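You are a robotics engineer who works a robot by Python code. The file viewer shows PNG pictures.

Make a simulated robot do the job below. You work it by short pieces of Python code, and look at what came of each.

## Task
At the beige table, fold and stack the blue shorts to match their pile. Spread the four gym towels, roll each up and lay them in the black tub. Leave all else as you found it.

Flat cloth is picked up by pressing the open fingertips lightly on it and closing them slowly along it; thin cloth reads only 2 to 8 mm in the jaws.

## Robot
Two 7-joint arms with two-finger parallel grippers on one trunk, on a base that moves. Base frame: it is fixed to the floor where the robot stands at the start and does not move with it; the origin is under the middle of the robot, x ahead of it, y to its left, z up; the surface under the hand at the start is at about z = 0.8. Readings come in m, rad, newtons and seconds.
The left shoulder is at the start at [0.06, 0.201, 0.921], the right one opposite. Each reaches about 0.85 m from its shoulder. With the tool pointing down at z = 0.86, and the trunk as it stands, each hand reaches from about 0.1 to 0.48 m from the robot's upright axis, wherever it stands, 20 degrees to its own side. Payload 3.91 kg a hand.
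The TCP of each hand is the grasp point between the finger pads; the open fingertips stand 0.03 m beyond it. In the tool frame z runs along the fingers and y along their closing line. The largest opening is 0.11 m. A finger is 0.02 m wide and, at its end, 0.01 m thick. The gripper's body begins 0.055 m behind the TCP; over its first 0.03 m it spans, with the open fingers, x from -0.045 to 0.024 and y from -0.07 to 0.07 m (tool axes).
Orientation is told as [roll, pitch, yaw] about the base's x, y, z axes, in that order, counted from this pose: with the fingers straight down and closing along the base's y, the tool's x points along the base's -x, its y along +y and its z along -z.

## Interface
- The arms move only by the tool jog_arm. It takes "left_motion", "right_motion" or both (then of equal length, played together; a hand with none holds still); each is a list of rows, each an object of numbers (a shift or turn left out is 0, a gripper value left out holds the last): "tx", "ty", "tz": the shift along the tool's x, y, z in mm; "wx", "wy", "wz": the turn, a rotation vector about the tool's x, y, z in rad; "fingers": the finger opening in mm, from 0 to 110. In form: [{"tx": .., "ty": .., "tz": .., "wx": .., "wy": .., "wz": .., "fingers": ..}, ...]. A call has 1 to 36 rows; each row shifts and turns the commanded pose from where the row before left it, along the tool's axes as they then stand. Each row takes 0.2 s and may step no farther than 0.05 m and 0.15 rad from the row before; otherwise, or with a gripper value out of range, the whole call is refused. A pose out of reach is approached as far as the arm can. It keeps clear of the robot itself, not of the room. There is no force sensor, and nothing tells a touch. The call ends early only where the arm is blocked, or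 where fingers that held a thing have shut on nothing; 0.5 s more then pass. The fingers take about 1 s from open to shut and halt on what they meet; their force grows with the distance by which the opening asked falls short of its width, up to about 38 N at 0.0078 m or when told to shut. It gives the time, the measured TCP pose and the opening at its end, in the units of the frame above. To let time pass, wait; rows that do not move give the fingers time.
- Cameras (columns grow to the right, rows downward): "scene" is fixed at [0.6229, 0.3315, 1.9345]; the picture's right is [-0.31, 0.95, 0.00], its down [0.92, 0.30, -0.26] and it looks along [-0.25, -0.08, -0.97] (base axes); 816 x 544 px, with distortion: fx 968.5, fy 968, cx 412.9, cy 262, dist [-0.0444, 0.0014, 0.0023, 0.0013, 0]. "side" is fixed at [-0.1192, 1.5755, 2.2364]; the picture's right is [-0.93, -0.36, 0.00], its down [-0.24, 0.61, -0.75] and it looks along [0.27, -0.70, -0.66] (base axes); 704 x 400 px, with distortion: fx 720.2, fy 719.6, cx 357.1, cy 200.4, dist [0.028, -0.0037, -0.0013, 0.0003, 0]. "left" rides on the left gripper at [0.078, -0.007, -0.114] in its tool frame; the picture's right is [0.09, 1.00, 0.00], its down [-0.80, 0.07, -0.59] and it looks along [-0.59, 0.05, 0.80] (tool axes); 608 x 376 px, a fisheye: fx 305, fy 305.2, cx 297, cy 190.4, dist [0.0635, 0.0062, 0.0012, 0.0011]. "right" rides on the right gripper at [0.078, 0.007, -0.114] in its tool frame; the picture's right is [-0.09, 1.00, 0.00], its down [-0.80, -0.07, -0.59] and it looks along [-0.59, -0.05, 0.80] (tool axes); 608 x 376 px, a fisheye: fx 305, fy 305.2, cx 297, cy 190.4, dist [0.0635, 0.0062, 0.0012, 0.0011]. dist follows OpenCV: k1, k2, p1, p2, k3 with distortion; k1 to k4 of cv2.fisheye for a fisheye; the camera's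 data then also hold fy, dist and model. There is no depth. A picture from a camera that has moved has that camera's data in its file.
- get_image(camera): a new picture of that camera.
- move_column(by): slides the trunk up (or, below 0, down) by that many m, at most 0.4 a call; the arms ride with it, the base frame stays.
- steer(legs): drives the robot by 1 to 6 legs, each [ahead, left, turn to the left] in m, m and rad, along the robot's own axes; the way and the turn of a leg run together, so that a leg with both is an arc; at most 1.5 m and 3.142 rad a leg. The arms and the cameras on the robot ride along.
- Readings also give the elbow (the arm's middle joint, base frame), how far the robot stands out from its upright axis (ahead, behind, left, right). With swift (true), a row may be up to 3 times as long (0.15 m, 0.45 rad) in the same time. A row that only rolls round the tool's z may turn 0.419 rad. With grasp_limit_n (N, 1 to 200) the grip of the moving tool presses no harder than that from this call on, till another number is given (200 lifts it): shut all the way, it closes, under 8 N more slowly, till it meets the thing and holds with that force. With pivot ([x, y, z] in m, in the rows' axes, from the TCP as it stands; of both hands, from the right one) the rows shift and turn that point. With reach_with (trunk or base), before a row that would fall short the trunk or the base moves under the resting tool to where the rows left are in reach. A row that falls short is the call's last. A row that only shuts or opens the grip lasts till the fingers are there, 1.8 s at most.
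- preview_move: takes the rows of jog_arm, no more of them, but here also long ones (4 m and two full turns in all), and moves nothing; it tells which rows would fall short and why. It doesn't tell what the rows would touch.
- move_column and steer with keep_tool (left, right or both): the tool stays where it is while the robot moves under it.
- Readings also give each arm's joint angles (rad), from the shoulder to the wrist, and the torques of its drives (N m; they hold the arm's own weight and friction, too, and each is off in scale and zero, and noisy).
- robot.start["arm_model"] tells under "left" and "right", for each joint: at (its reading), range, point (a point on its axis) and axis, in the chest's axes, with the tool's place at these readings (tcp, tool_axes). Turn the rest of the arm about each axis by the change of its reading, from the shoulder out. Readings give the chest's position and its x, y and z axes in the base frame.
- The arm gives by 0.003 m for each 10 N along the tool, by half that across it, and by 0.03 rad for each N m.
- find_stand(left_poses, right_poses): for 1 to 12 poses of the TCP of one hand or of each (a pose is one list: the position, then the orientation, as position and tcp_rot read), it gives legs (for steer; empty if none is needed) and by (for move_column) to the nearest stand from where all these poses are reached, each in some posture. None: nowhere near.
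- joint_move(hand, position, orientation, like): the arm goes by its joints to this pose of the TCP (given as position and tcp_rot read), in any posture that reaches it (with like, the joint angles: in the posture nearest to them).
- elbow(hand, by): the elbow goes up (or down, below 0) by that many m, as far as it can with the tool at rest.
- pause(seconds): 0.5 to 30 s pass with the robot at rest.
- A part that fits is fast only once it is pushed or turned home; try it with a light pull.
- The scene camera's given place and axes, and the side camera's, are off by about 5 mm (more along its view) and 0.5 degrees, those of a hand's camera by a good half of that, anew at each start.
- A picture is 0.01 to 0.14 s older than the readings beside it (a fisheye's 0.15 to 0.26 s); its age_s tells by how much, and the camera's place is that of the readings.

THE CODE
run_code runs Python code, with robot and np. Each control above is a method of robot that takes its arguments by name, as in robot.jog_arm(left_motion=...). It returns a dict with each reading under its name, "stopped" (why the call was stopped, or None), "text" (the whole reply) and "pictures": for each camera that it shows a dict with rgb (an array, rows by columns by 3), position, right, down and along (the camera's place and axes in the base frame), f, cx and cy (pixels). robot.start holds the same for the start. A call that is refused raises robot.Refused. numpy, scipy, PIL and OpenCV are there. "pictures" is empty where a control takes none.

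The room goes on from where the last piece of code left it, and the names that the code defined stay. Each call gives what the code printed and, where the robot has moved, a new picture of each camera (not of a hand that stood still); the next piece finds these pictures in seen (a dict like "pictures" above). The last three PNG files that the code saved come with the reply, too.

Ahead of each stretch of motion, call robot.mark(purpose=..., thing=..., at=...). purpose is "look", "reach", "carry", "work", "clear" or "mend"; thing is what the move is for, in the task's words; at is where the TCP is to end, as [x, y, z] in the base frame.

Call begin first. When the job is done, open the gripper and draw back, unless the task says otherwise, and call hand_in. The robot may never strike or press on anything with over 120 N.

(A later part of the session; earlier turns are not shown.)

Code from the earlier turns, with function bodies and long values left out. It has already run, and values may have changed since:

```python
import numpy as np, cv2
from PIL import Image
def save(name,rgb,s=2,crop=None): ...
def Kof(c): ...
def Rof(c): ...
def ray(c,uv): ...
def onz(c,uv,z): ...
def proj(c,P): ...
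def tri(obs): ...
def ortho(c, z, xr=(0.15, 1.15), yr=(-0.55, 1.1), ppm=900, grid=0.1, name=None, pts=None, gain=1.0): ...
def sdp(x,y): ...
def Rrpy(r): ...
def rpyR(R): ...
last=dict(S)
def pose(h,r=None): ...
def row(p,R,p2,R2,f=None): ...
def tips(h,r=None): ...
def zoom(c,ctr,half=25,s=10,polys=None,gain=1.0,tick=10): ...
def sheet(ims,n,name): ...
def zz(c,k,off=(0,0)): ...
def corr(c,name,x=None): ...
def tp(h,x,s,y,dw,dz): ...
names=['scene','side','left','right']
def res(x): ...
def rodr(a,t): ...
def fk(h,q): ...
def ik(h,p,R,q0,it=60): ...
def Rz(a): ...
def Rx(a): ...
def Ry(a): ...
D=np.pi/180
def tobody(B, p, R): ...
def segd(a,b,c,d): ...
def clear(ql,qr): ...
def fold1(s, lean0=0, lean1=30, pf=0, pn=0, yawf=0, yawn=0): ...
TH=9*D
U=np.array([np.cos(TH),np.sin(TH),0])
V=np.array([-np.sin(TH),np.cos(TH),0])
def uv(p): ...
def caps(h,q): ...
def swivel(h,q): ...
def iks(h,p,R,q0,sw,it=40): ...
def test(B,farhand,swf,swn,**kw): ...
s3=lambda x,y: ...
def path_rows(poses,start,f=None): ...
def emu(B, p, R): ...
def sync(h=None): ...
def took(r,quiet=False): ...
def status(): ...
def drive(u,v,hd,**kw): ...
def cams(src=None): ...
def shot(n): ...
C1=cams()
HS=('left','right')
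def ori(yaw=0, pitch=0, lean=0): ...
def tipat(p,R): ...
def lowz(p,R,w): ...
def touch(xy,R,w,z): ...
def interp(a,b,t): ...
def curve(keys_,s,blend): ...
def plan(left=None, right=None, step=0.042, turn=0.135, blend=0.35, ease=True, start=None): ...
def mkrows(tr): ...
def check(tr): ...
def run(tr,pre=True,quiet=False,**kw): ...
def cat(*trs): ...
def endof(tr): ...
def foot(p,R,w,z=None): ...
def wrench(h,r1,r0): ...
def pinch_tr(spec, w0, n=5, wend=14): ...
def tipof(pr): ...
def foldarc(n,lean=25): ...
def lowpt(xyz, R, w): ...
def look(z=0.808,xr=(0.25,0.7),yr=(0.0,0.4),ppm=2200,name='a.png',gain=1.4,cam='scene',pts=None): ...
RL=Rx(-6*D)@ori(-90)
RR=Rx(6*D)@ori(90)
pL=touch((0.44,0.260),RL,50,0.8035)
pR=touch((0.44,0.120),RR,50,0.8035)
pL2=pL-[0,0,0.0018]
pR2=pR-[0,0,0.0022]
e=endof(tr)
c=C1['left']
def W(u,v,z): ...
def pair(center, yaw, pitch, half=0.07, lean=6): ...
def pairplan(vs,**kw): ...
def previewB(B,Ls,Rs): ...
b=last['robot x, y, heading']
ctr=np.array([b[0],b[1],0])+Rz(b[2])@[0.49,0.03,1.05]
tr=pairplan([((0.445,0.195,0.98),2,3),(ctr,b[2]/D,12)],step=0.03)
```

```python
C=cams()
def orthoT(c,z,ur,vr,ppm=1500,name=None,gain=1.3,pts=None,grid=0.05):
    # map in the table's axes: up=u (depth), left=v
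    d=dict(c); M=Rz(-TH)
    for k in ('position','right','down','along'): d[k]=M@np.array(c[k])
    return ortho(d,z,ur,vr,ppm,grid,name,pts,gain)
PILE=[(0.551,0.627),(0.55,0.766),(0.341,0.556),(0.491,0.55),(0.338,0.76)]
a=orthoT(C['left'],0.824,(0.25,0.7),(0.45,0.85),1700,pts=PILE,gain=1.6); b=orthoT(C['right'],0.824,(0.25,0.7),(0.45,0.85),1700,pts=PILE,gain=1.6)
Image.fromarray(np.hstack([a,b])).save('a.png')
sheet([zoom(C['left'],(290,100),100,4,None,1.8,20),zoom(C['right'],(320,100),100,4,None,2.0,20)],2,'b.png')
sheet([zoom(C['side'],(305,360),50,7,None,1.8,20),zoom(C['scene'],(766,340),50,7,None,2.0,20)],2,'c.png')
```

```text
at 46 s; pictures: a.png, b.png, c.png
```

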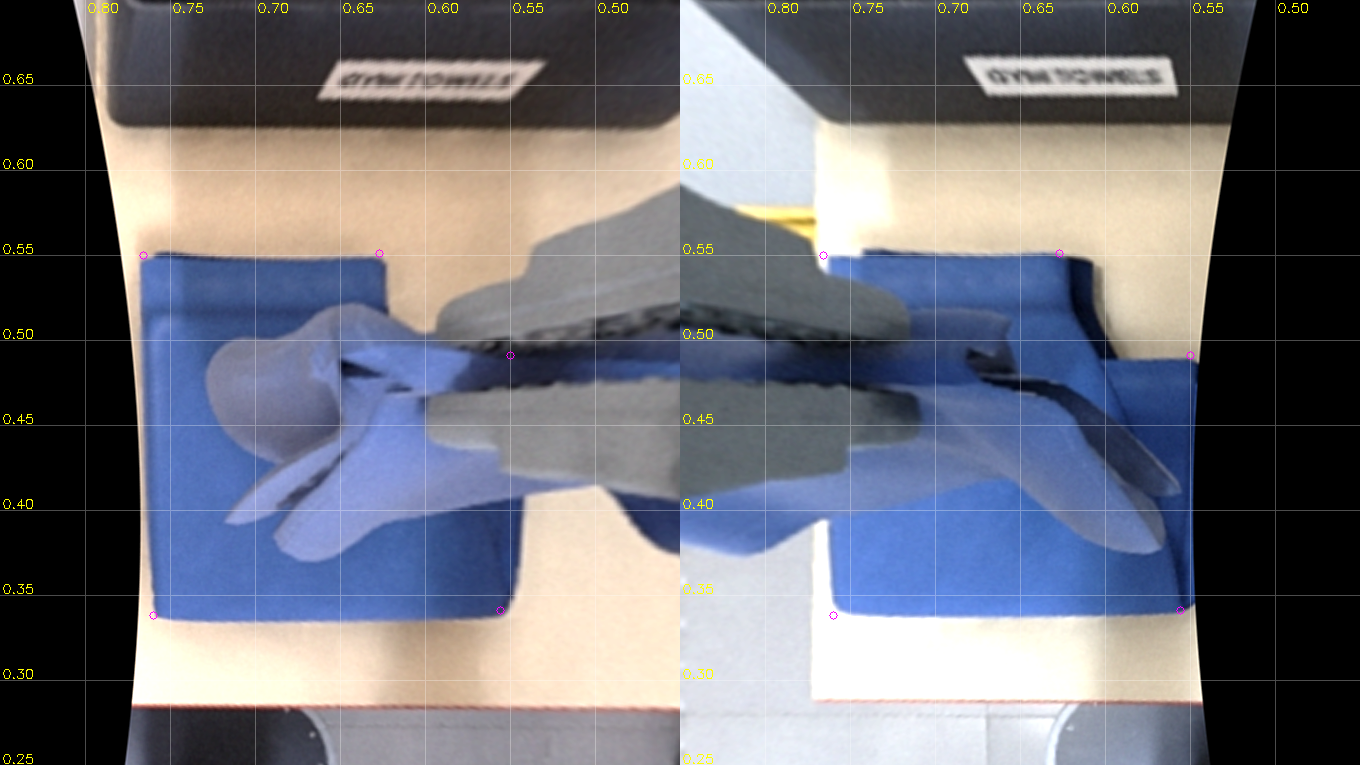

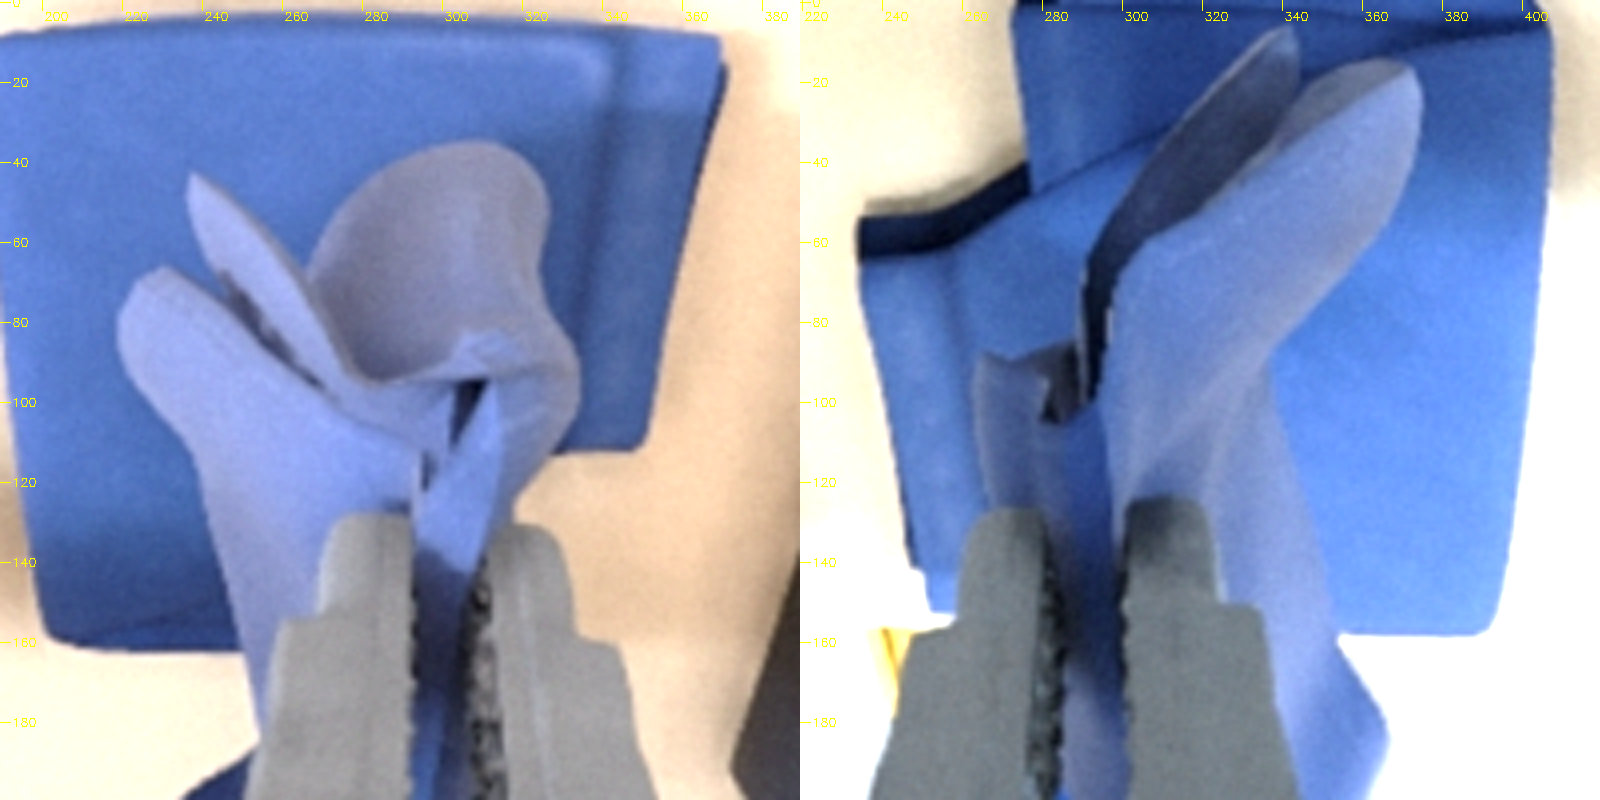

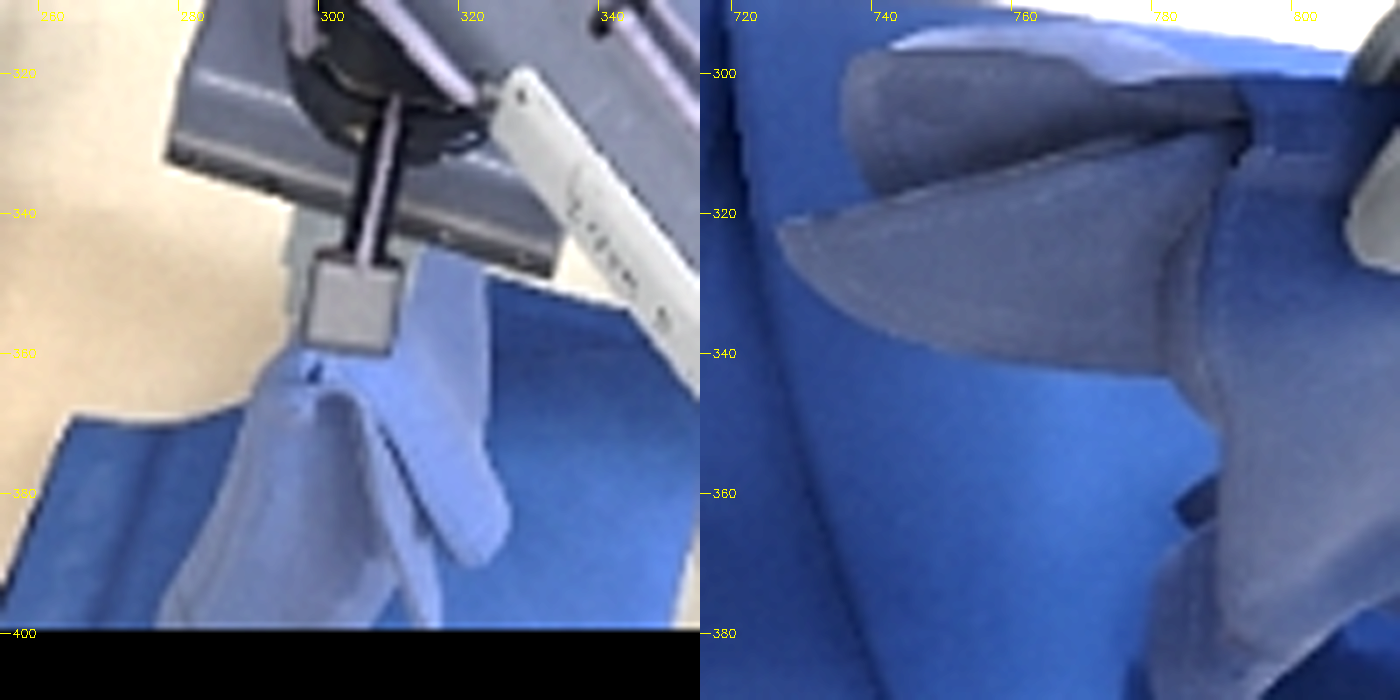

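```python
vc=0.660
tr=pairplan([(W(0.535,vc,1.04),9,36),(W(0.53,vc,0.965),9,52),(W(0.455,vc,0.915),9,55)],step=[0.03,0.02,0.018])
robot.mark(purpose='carry',thing='blue shorts',at=list(map(float,W(0.34,0.731,0.86))))
r=run(tr)
def handviews(name='b.png',hs=HS,gain=1.7,ctr=(297,110),half=110,s=3):
    sheet([zoom(shot(h),ctr,half,s,None,gain,20) for h in hs],len(hs),name)
```

```text
t=49.5 base [-0.1644, 0.6067, 0.159] chest z 0.9216
  left [0.3104 0.7914 0.9324] err mm [-0.2 -0.1  0.3] rot err [0.002 0.005 0.   ] grip 0.0071 elbow [-0.062, 0.95, 1.222] tq [-4.76, -12.35, 3.06, -5.82, -0.41, 0.32, -0.03]
  right [0.3331 0.6473 0.9327] err mm [-0.4  0.3  0.6] rot err [-0.001 -0.001  0.003] grip 0.0076 elbow [0.049, 0.378, 1.234] tq [-3.75, -8.76, 4.0, -4.52, -0.72, 0.52, -0.01]
at 50 s; pictures: scene, right, left, side
```

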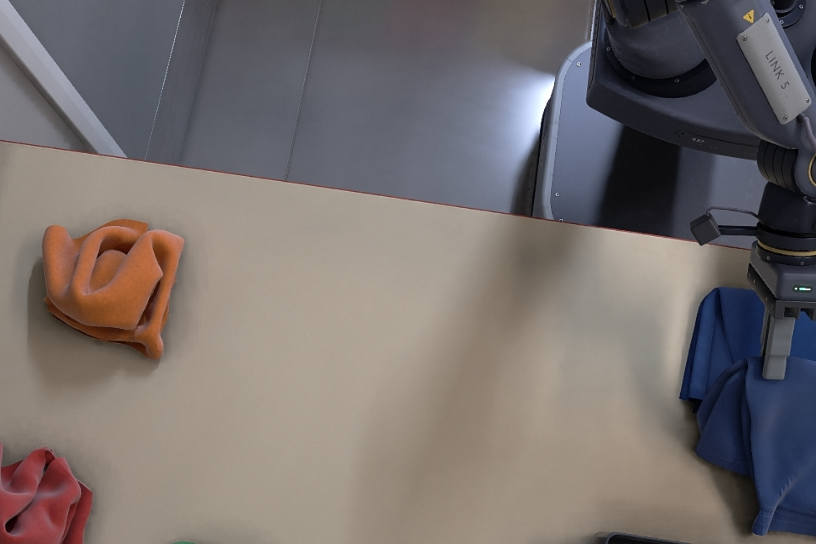

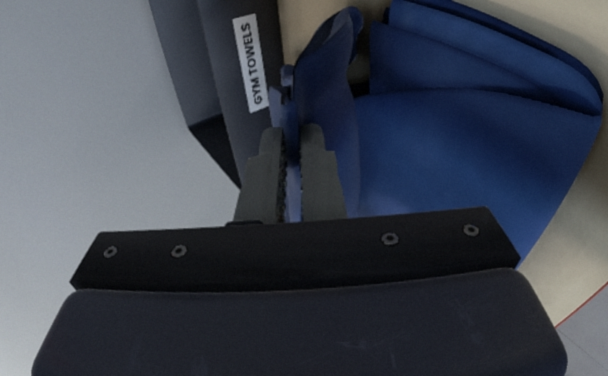

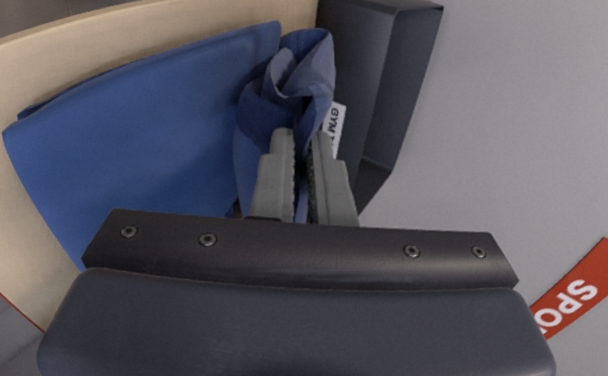

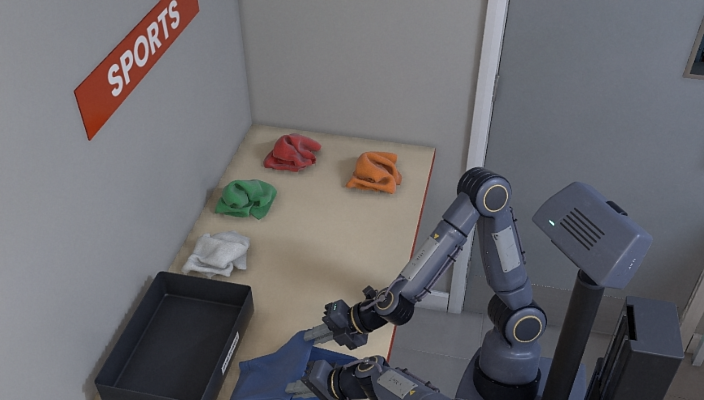

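```python
C=cams()
sheet([zoom(C['left'],(285,110),100,4,None,2.2,20),zoom(C['right'],(330,100),100,4,None,2.6,20)],2,'b.png')
sheet([zoom(C['side'],(285,360),60,6,None,1.8,20),zoom(C['scene'],(736,445),90,4,None,2.0,20)],2,'c.png')
```

```text
at 50 s; pictures: b.png, c.png
```

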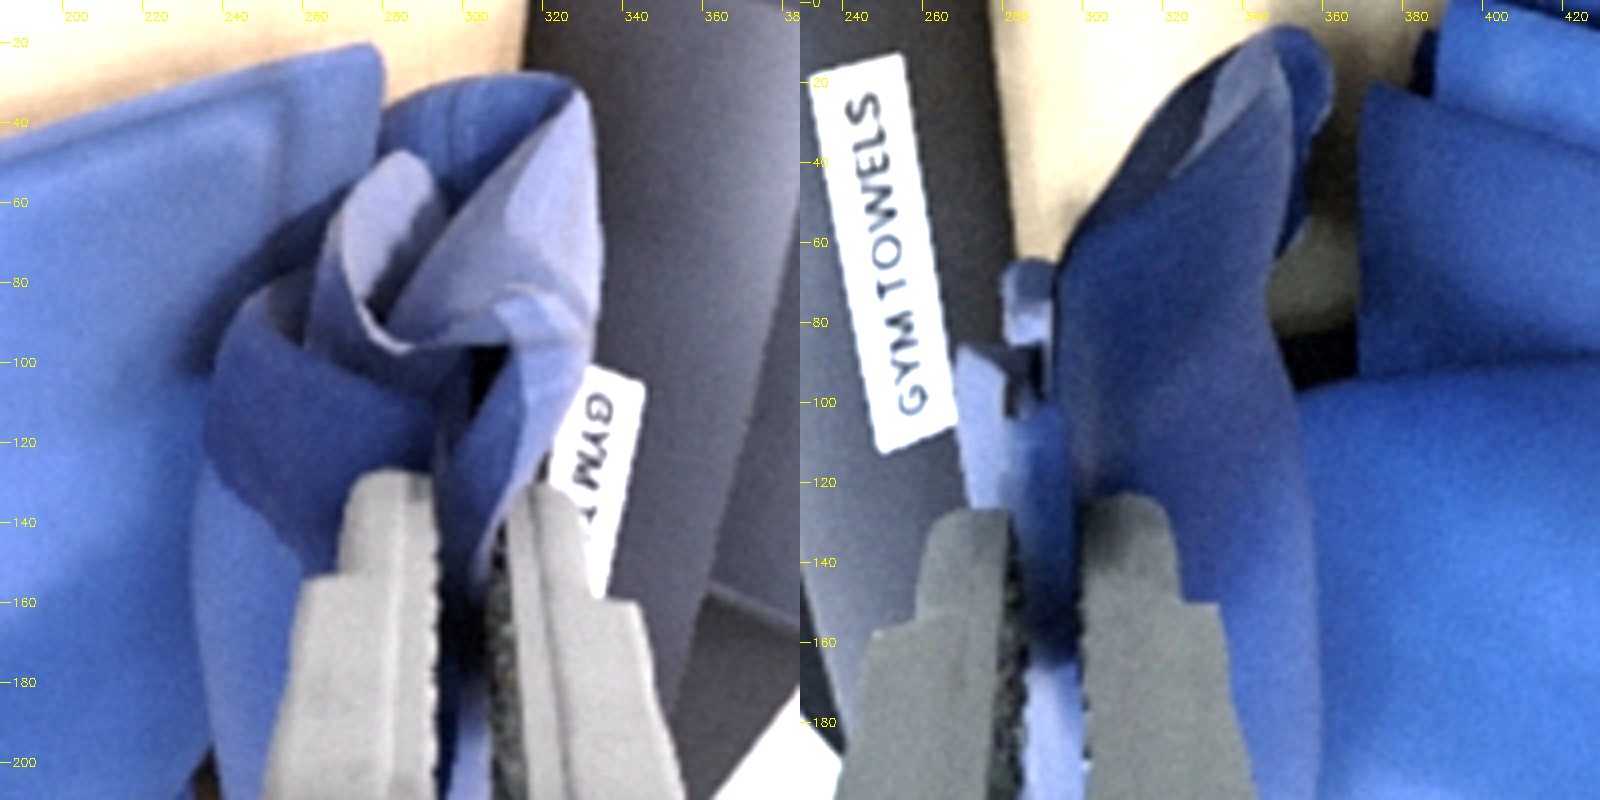

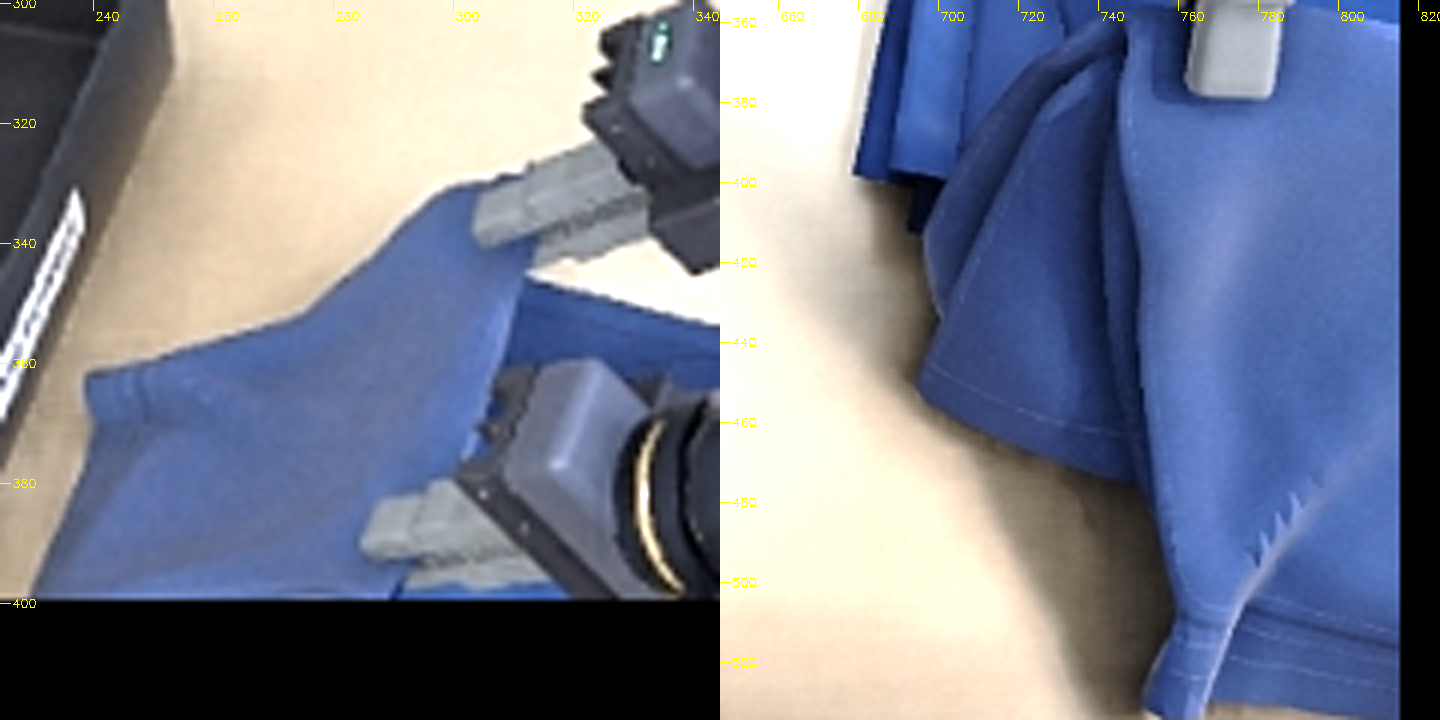

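```python
tr=pairplan([(W(0.40,vc,0.875),9,57),(W(0.360,vc,0.8405),9,60)],step=[0.016,0.012])
r=run(tr)
def fresh(): return {n:shot(n) for n in names}
C=fresh()
orthoT(C['scene'],0.835,(0.25,0.65),(0.45,0.85),2000,'a.png',pts=PILE,gain=1.6)
sheet([zoom(C['left'],(285,110),110,3,None,2.2,20),zoom(C['right'],(310,110),110,3,None,2.6,20)],2,'b.png')
```

```text
t=52.0 base [-0.1643, 0.6067, 0.159] chest z 0.9217
  left [0.2157 0.7765 0.8565] err mm [0.3 0.1 1.1] rot err [ 0.001 -0.002 -0.001] grip 0.0071 elbow [-0.016, 0.957, 1.202] tq [-4.29, -8.82, 2.32, -1.24, -0.19, 0.2, 0.03]
  right [0.2383 0.6329 0.8563] err mm [0.1 1.  0.9] rot err [ 0.001 -0.004  0.001] grip 0.0076 elbow [0.079, 0.418, 1.222] tq [-3.13, -6.11, 3.04, -1.49, -0.21, 0.41, 0.09]
at 52 s; pictures: scene, right, left, side, a.png, b.png
```

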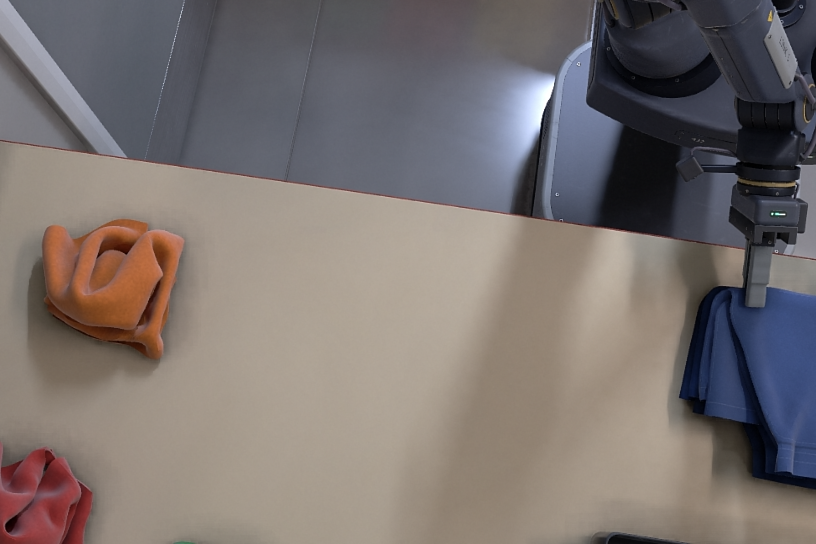

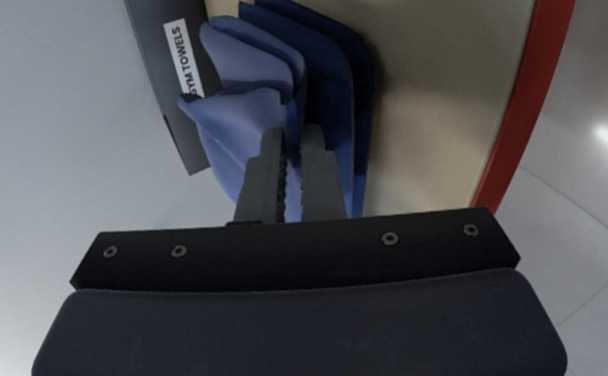

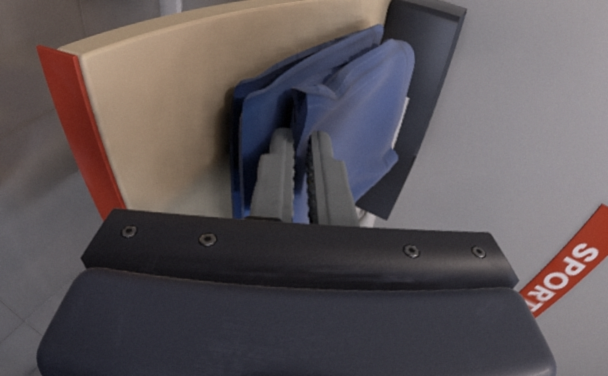

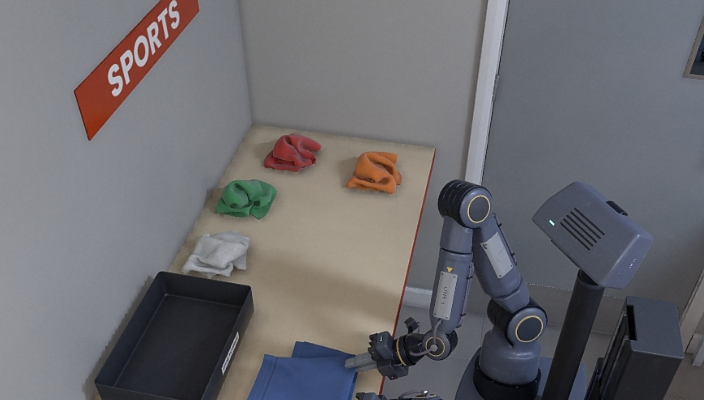

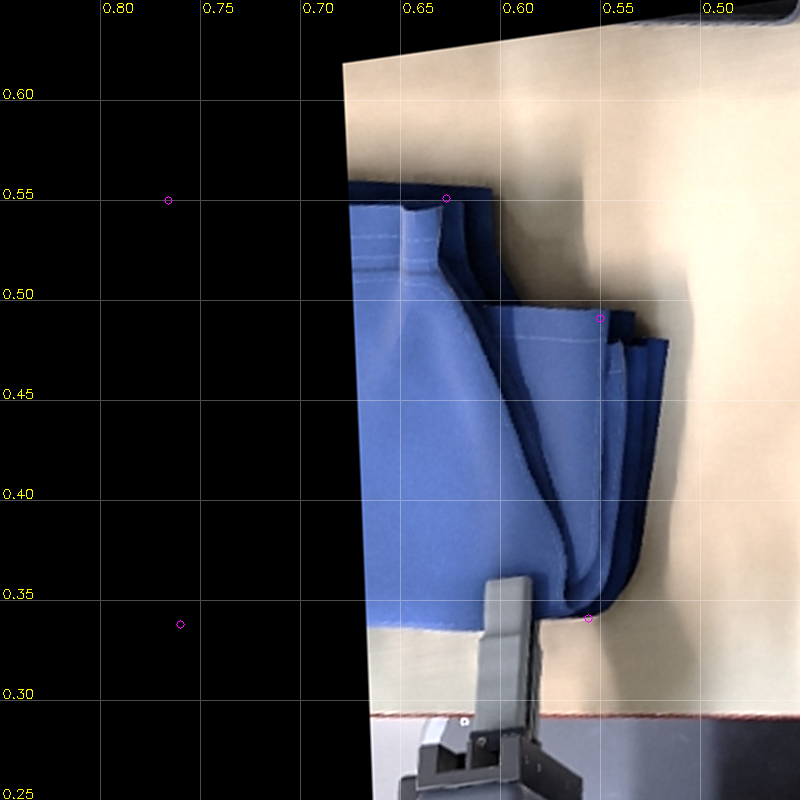

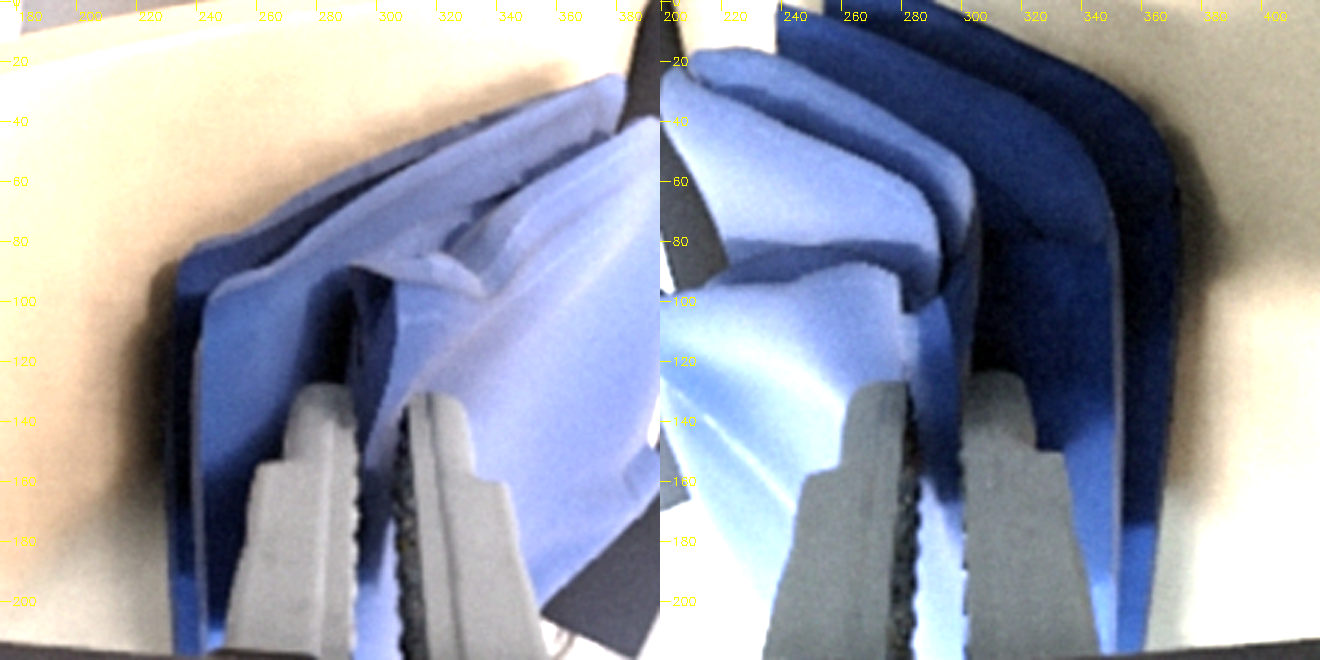

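```python
up=U*np.cos(60*D)+np.array([0,0,np.sin(60*D)])
c0=W(0.360,vc,0.8405); c1=c0+up*0.006
P=pair(c1,9,60)
t1={'left':[(*P[0],22)]*3,'right':[(*P[1],22)]*3}
t2=pairplan([(c1-U*0.035+[0,0,0.006],9,58),(W(0.315,vc,0.90),9,40),(W(0.36,vc,0.99),9,10)],step=[0.012,0.03,0.04],start=endof(t1),blend=0.25)
robot.mark(purpose='clear',thing='blue shorts',at=list(map(float,t2['left'][-1][0])))
r=run(cat(t1,t2))
C=fresh()
a=orthoT(C['left'],0.835,(0.25,0.65),(0.45,0.85),1700,pts=PILE,gain=1.6); b=orthoT(C['right'],0.835,(0.25,0.65),(0.45,0.85),1700,pts=PILE,gain=1.8)
Image.fromarray(np.hstack([a,b])).save('a.png')
```

```text
t=55.2 base [-0.1644, 0.6066, 0.159] chest z 0.9216
  left [0.2354 0.7794 1.0198] err mm [-0.4 -0.2  0.4] rot err [-0.002  0.002 -0.001] grip 0.0221 elbow [-0.079, 0.942, 1.229] tq [-4.29, -11.43, 2.87, -5.95, -0.1, -0.17, 0.04]
  right [0.2585 0.6356 1.0198] err mm [-0.1  0.5  0.4] rot err [0.002 0.003 0.001] grip 0.0216 elbow [0.04, 0.357, 1.234] tq [-3.5, -8.05, 4.14, -5.16, -0.18, -0.34, 0.12]
at 55 s; pictures: scene, right, left, side, a.png
```

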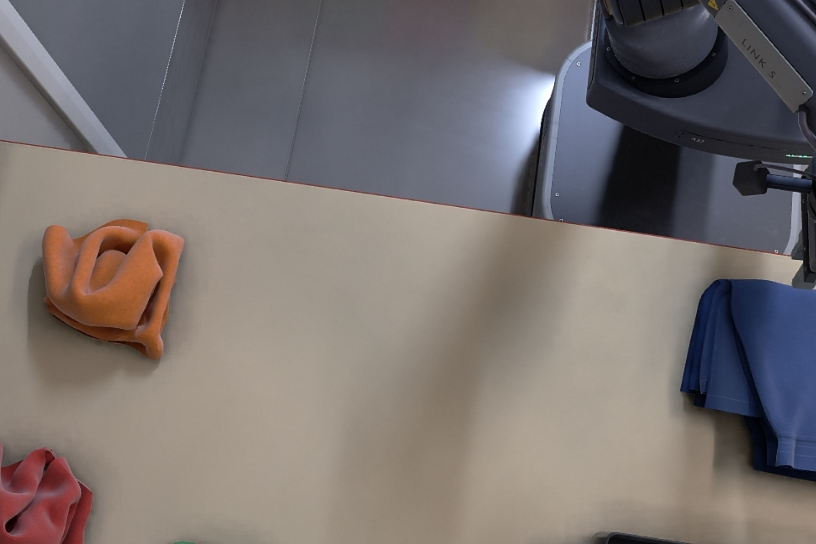

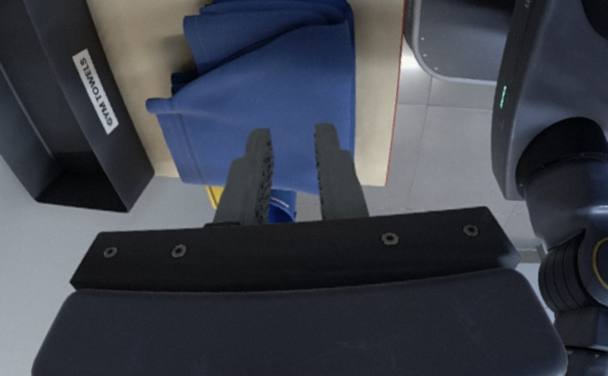

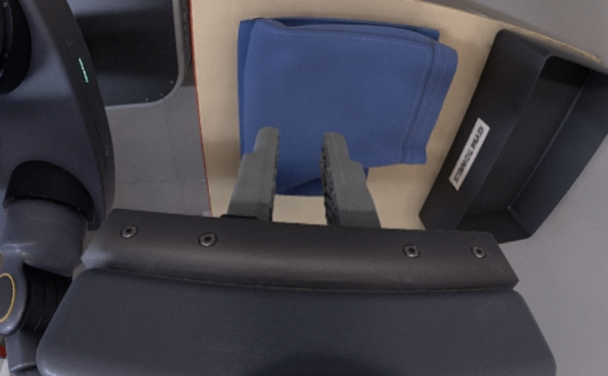

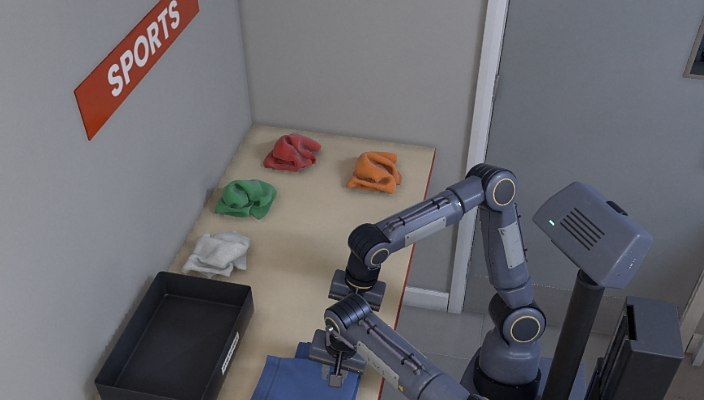

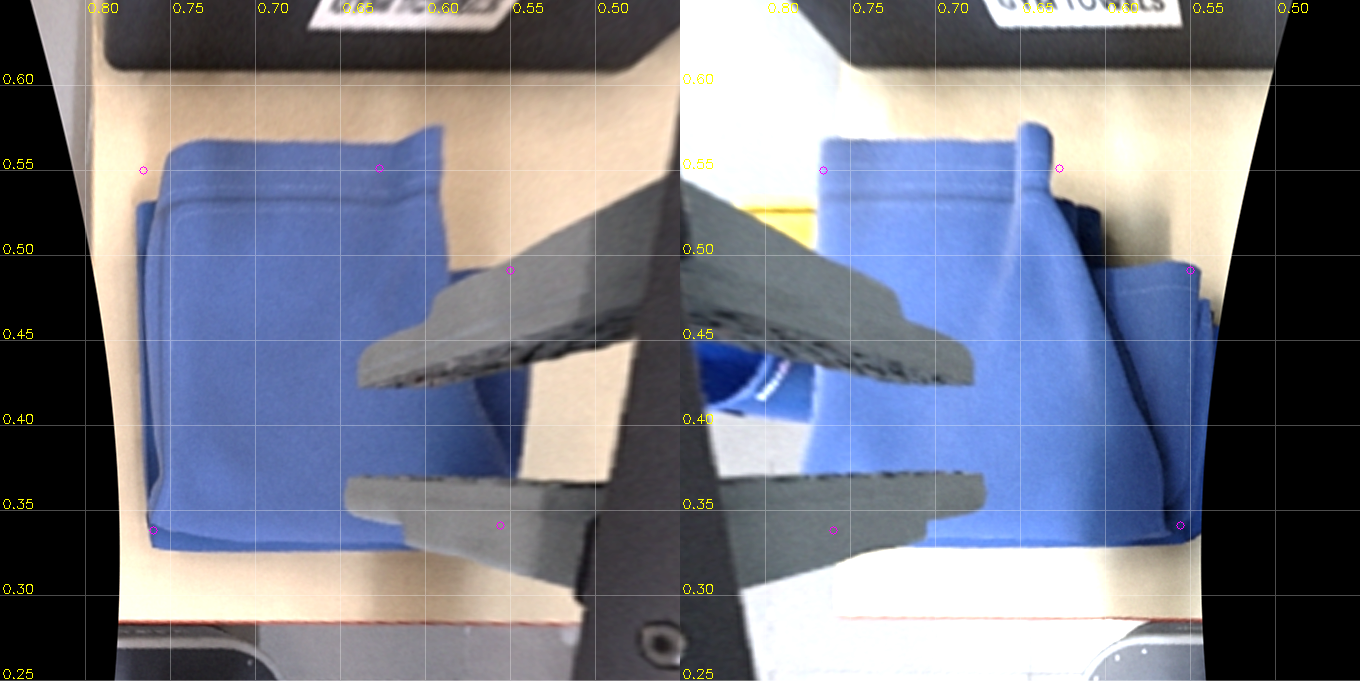

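```python
C=cams()
def triT(obs):
    p,e=tri(obs); return np.r_[uv(p),p[2]].round(4),[list(x) for x in e]
ims=[zoom(C['left'],(425,160),25,7,None,1.8),zoom(C['right'],(152,105),25,7,None,2),zoom(C['scene'],(780,465),25,7,None,2),zoom(C['side'],(270,360),25,7,None,1.8),
zoom(C['left'],(450,55),25,7,None,1.8),zoom(C['right'],(185,180),25,7,None,2),zoom(C['left'],(255,28),25,7,None,2),zoom(C['scene'],(725,290),25,7,None,2)]
sheet(ims,4,'a.png')
orthoT(C['scene'],0.835,(0.25,0.65),(0.45,0.85),2000,'b.png',pts=PILE,gain=1.6);
```

```text
at 55 s; pictures: a.png, b.png
```

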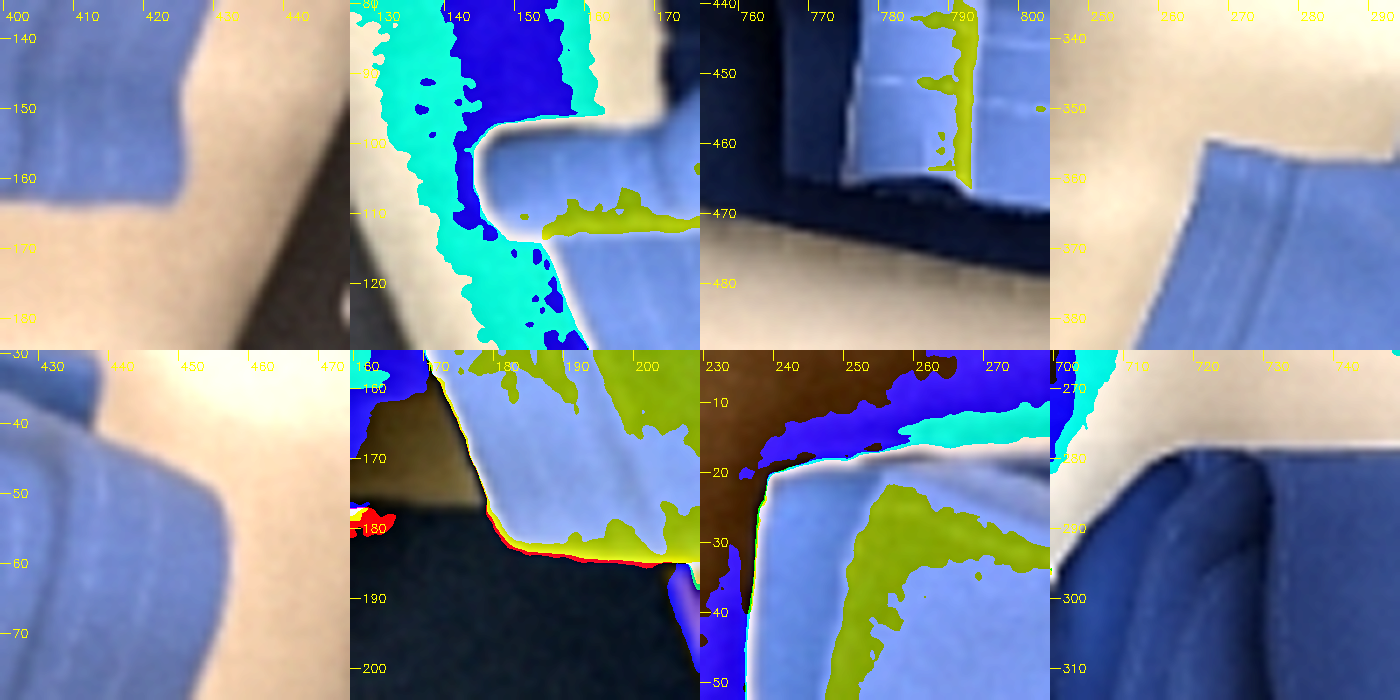

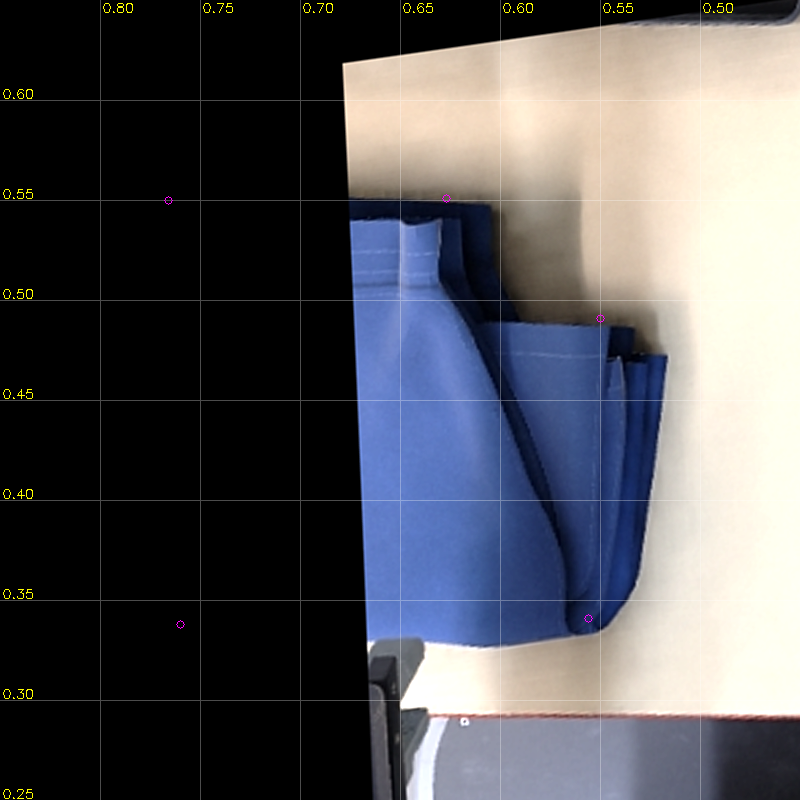

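```python
print(triT([(C['left'],(425,163.5)),(C['right'],(146,99)),(C['scene'],(776,465)),(C['side'],(266.5,354.5))]))
print(triT([(C['left'],(455,52)),(C['right'],(180,180))]))
_zoom=zoom
def zoom(c,ctr,half=25,s=10,polys=None,gain=1.0,tick=10): return _zoom(c,ctr,half,s,polys,float(gain),tick)
def avg(n,k=6):
    cs=[shot(n) for _ in range(k)]; c=dict(cs[0]); c['rgb']=np.mean([x['rgb'] for x in cs],0).round().astype(np.uint8); return c
sdA=avg('side'); scA=avg('scene')
sheet([zoom(sdA,p,40,9,None,1.4) for p in ((215,254),(246,198),(292,152),(375,172))],2,'a.png')
sheet([zoom(scA,(113,290),85,5,None,1.3,20),zoom(scA,(60,480),85,5,None,1.3,20)],2,'b.png')
orthoT(sdA,0.81,(0.25,0.95),(-0.4,0.55),1500,'c.png');
```

```text
(array([0.5457, 0.6183, 0.8684]), [[np.float64(-1.2), np.float64(-0.7)], [np.float64(-0.6), np.float64(1.5)], [np.float64(-0.3), np.float64(1.9)], [np.float64(0.7), np.float64(-0.4)]])
(array([0.5571, 0.7509, 0.8446]), [[np.float64(3.8), np.float64(1.4)], [np.float64(2.9), np.float64(-1.2)]])
at 55 s; pictures: a.png, b.png, c.png
```

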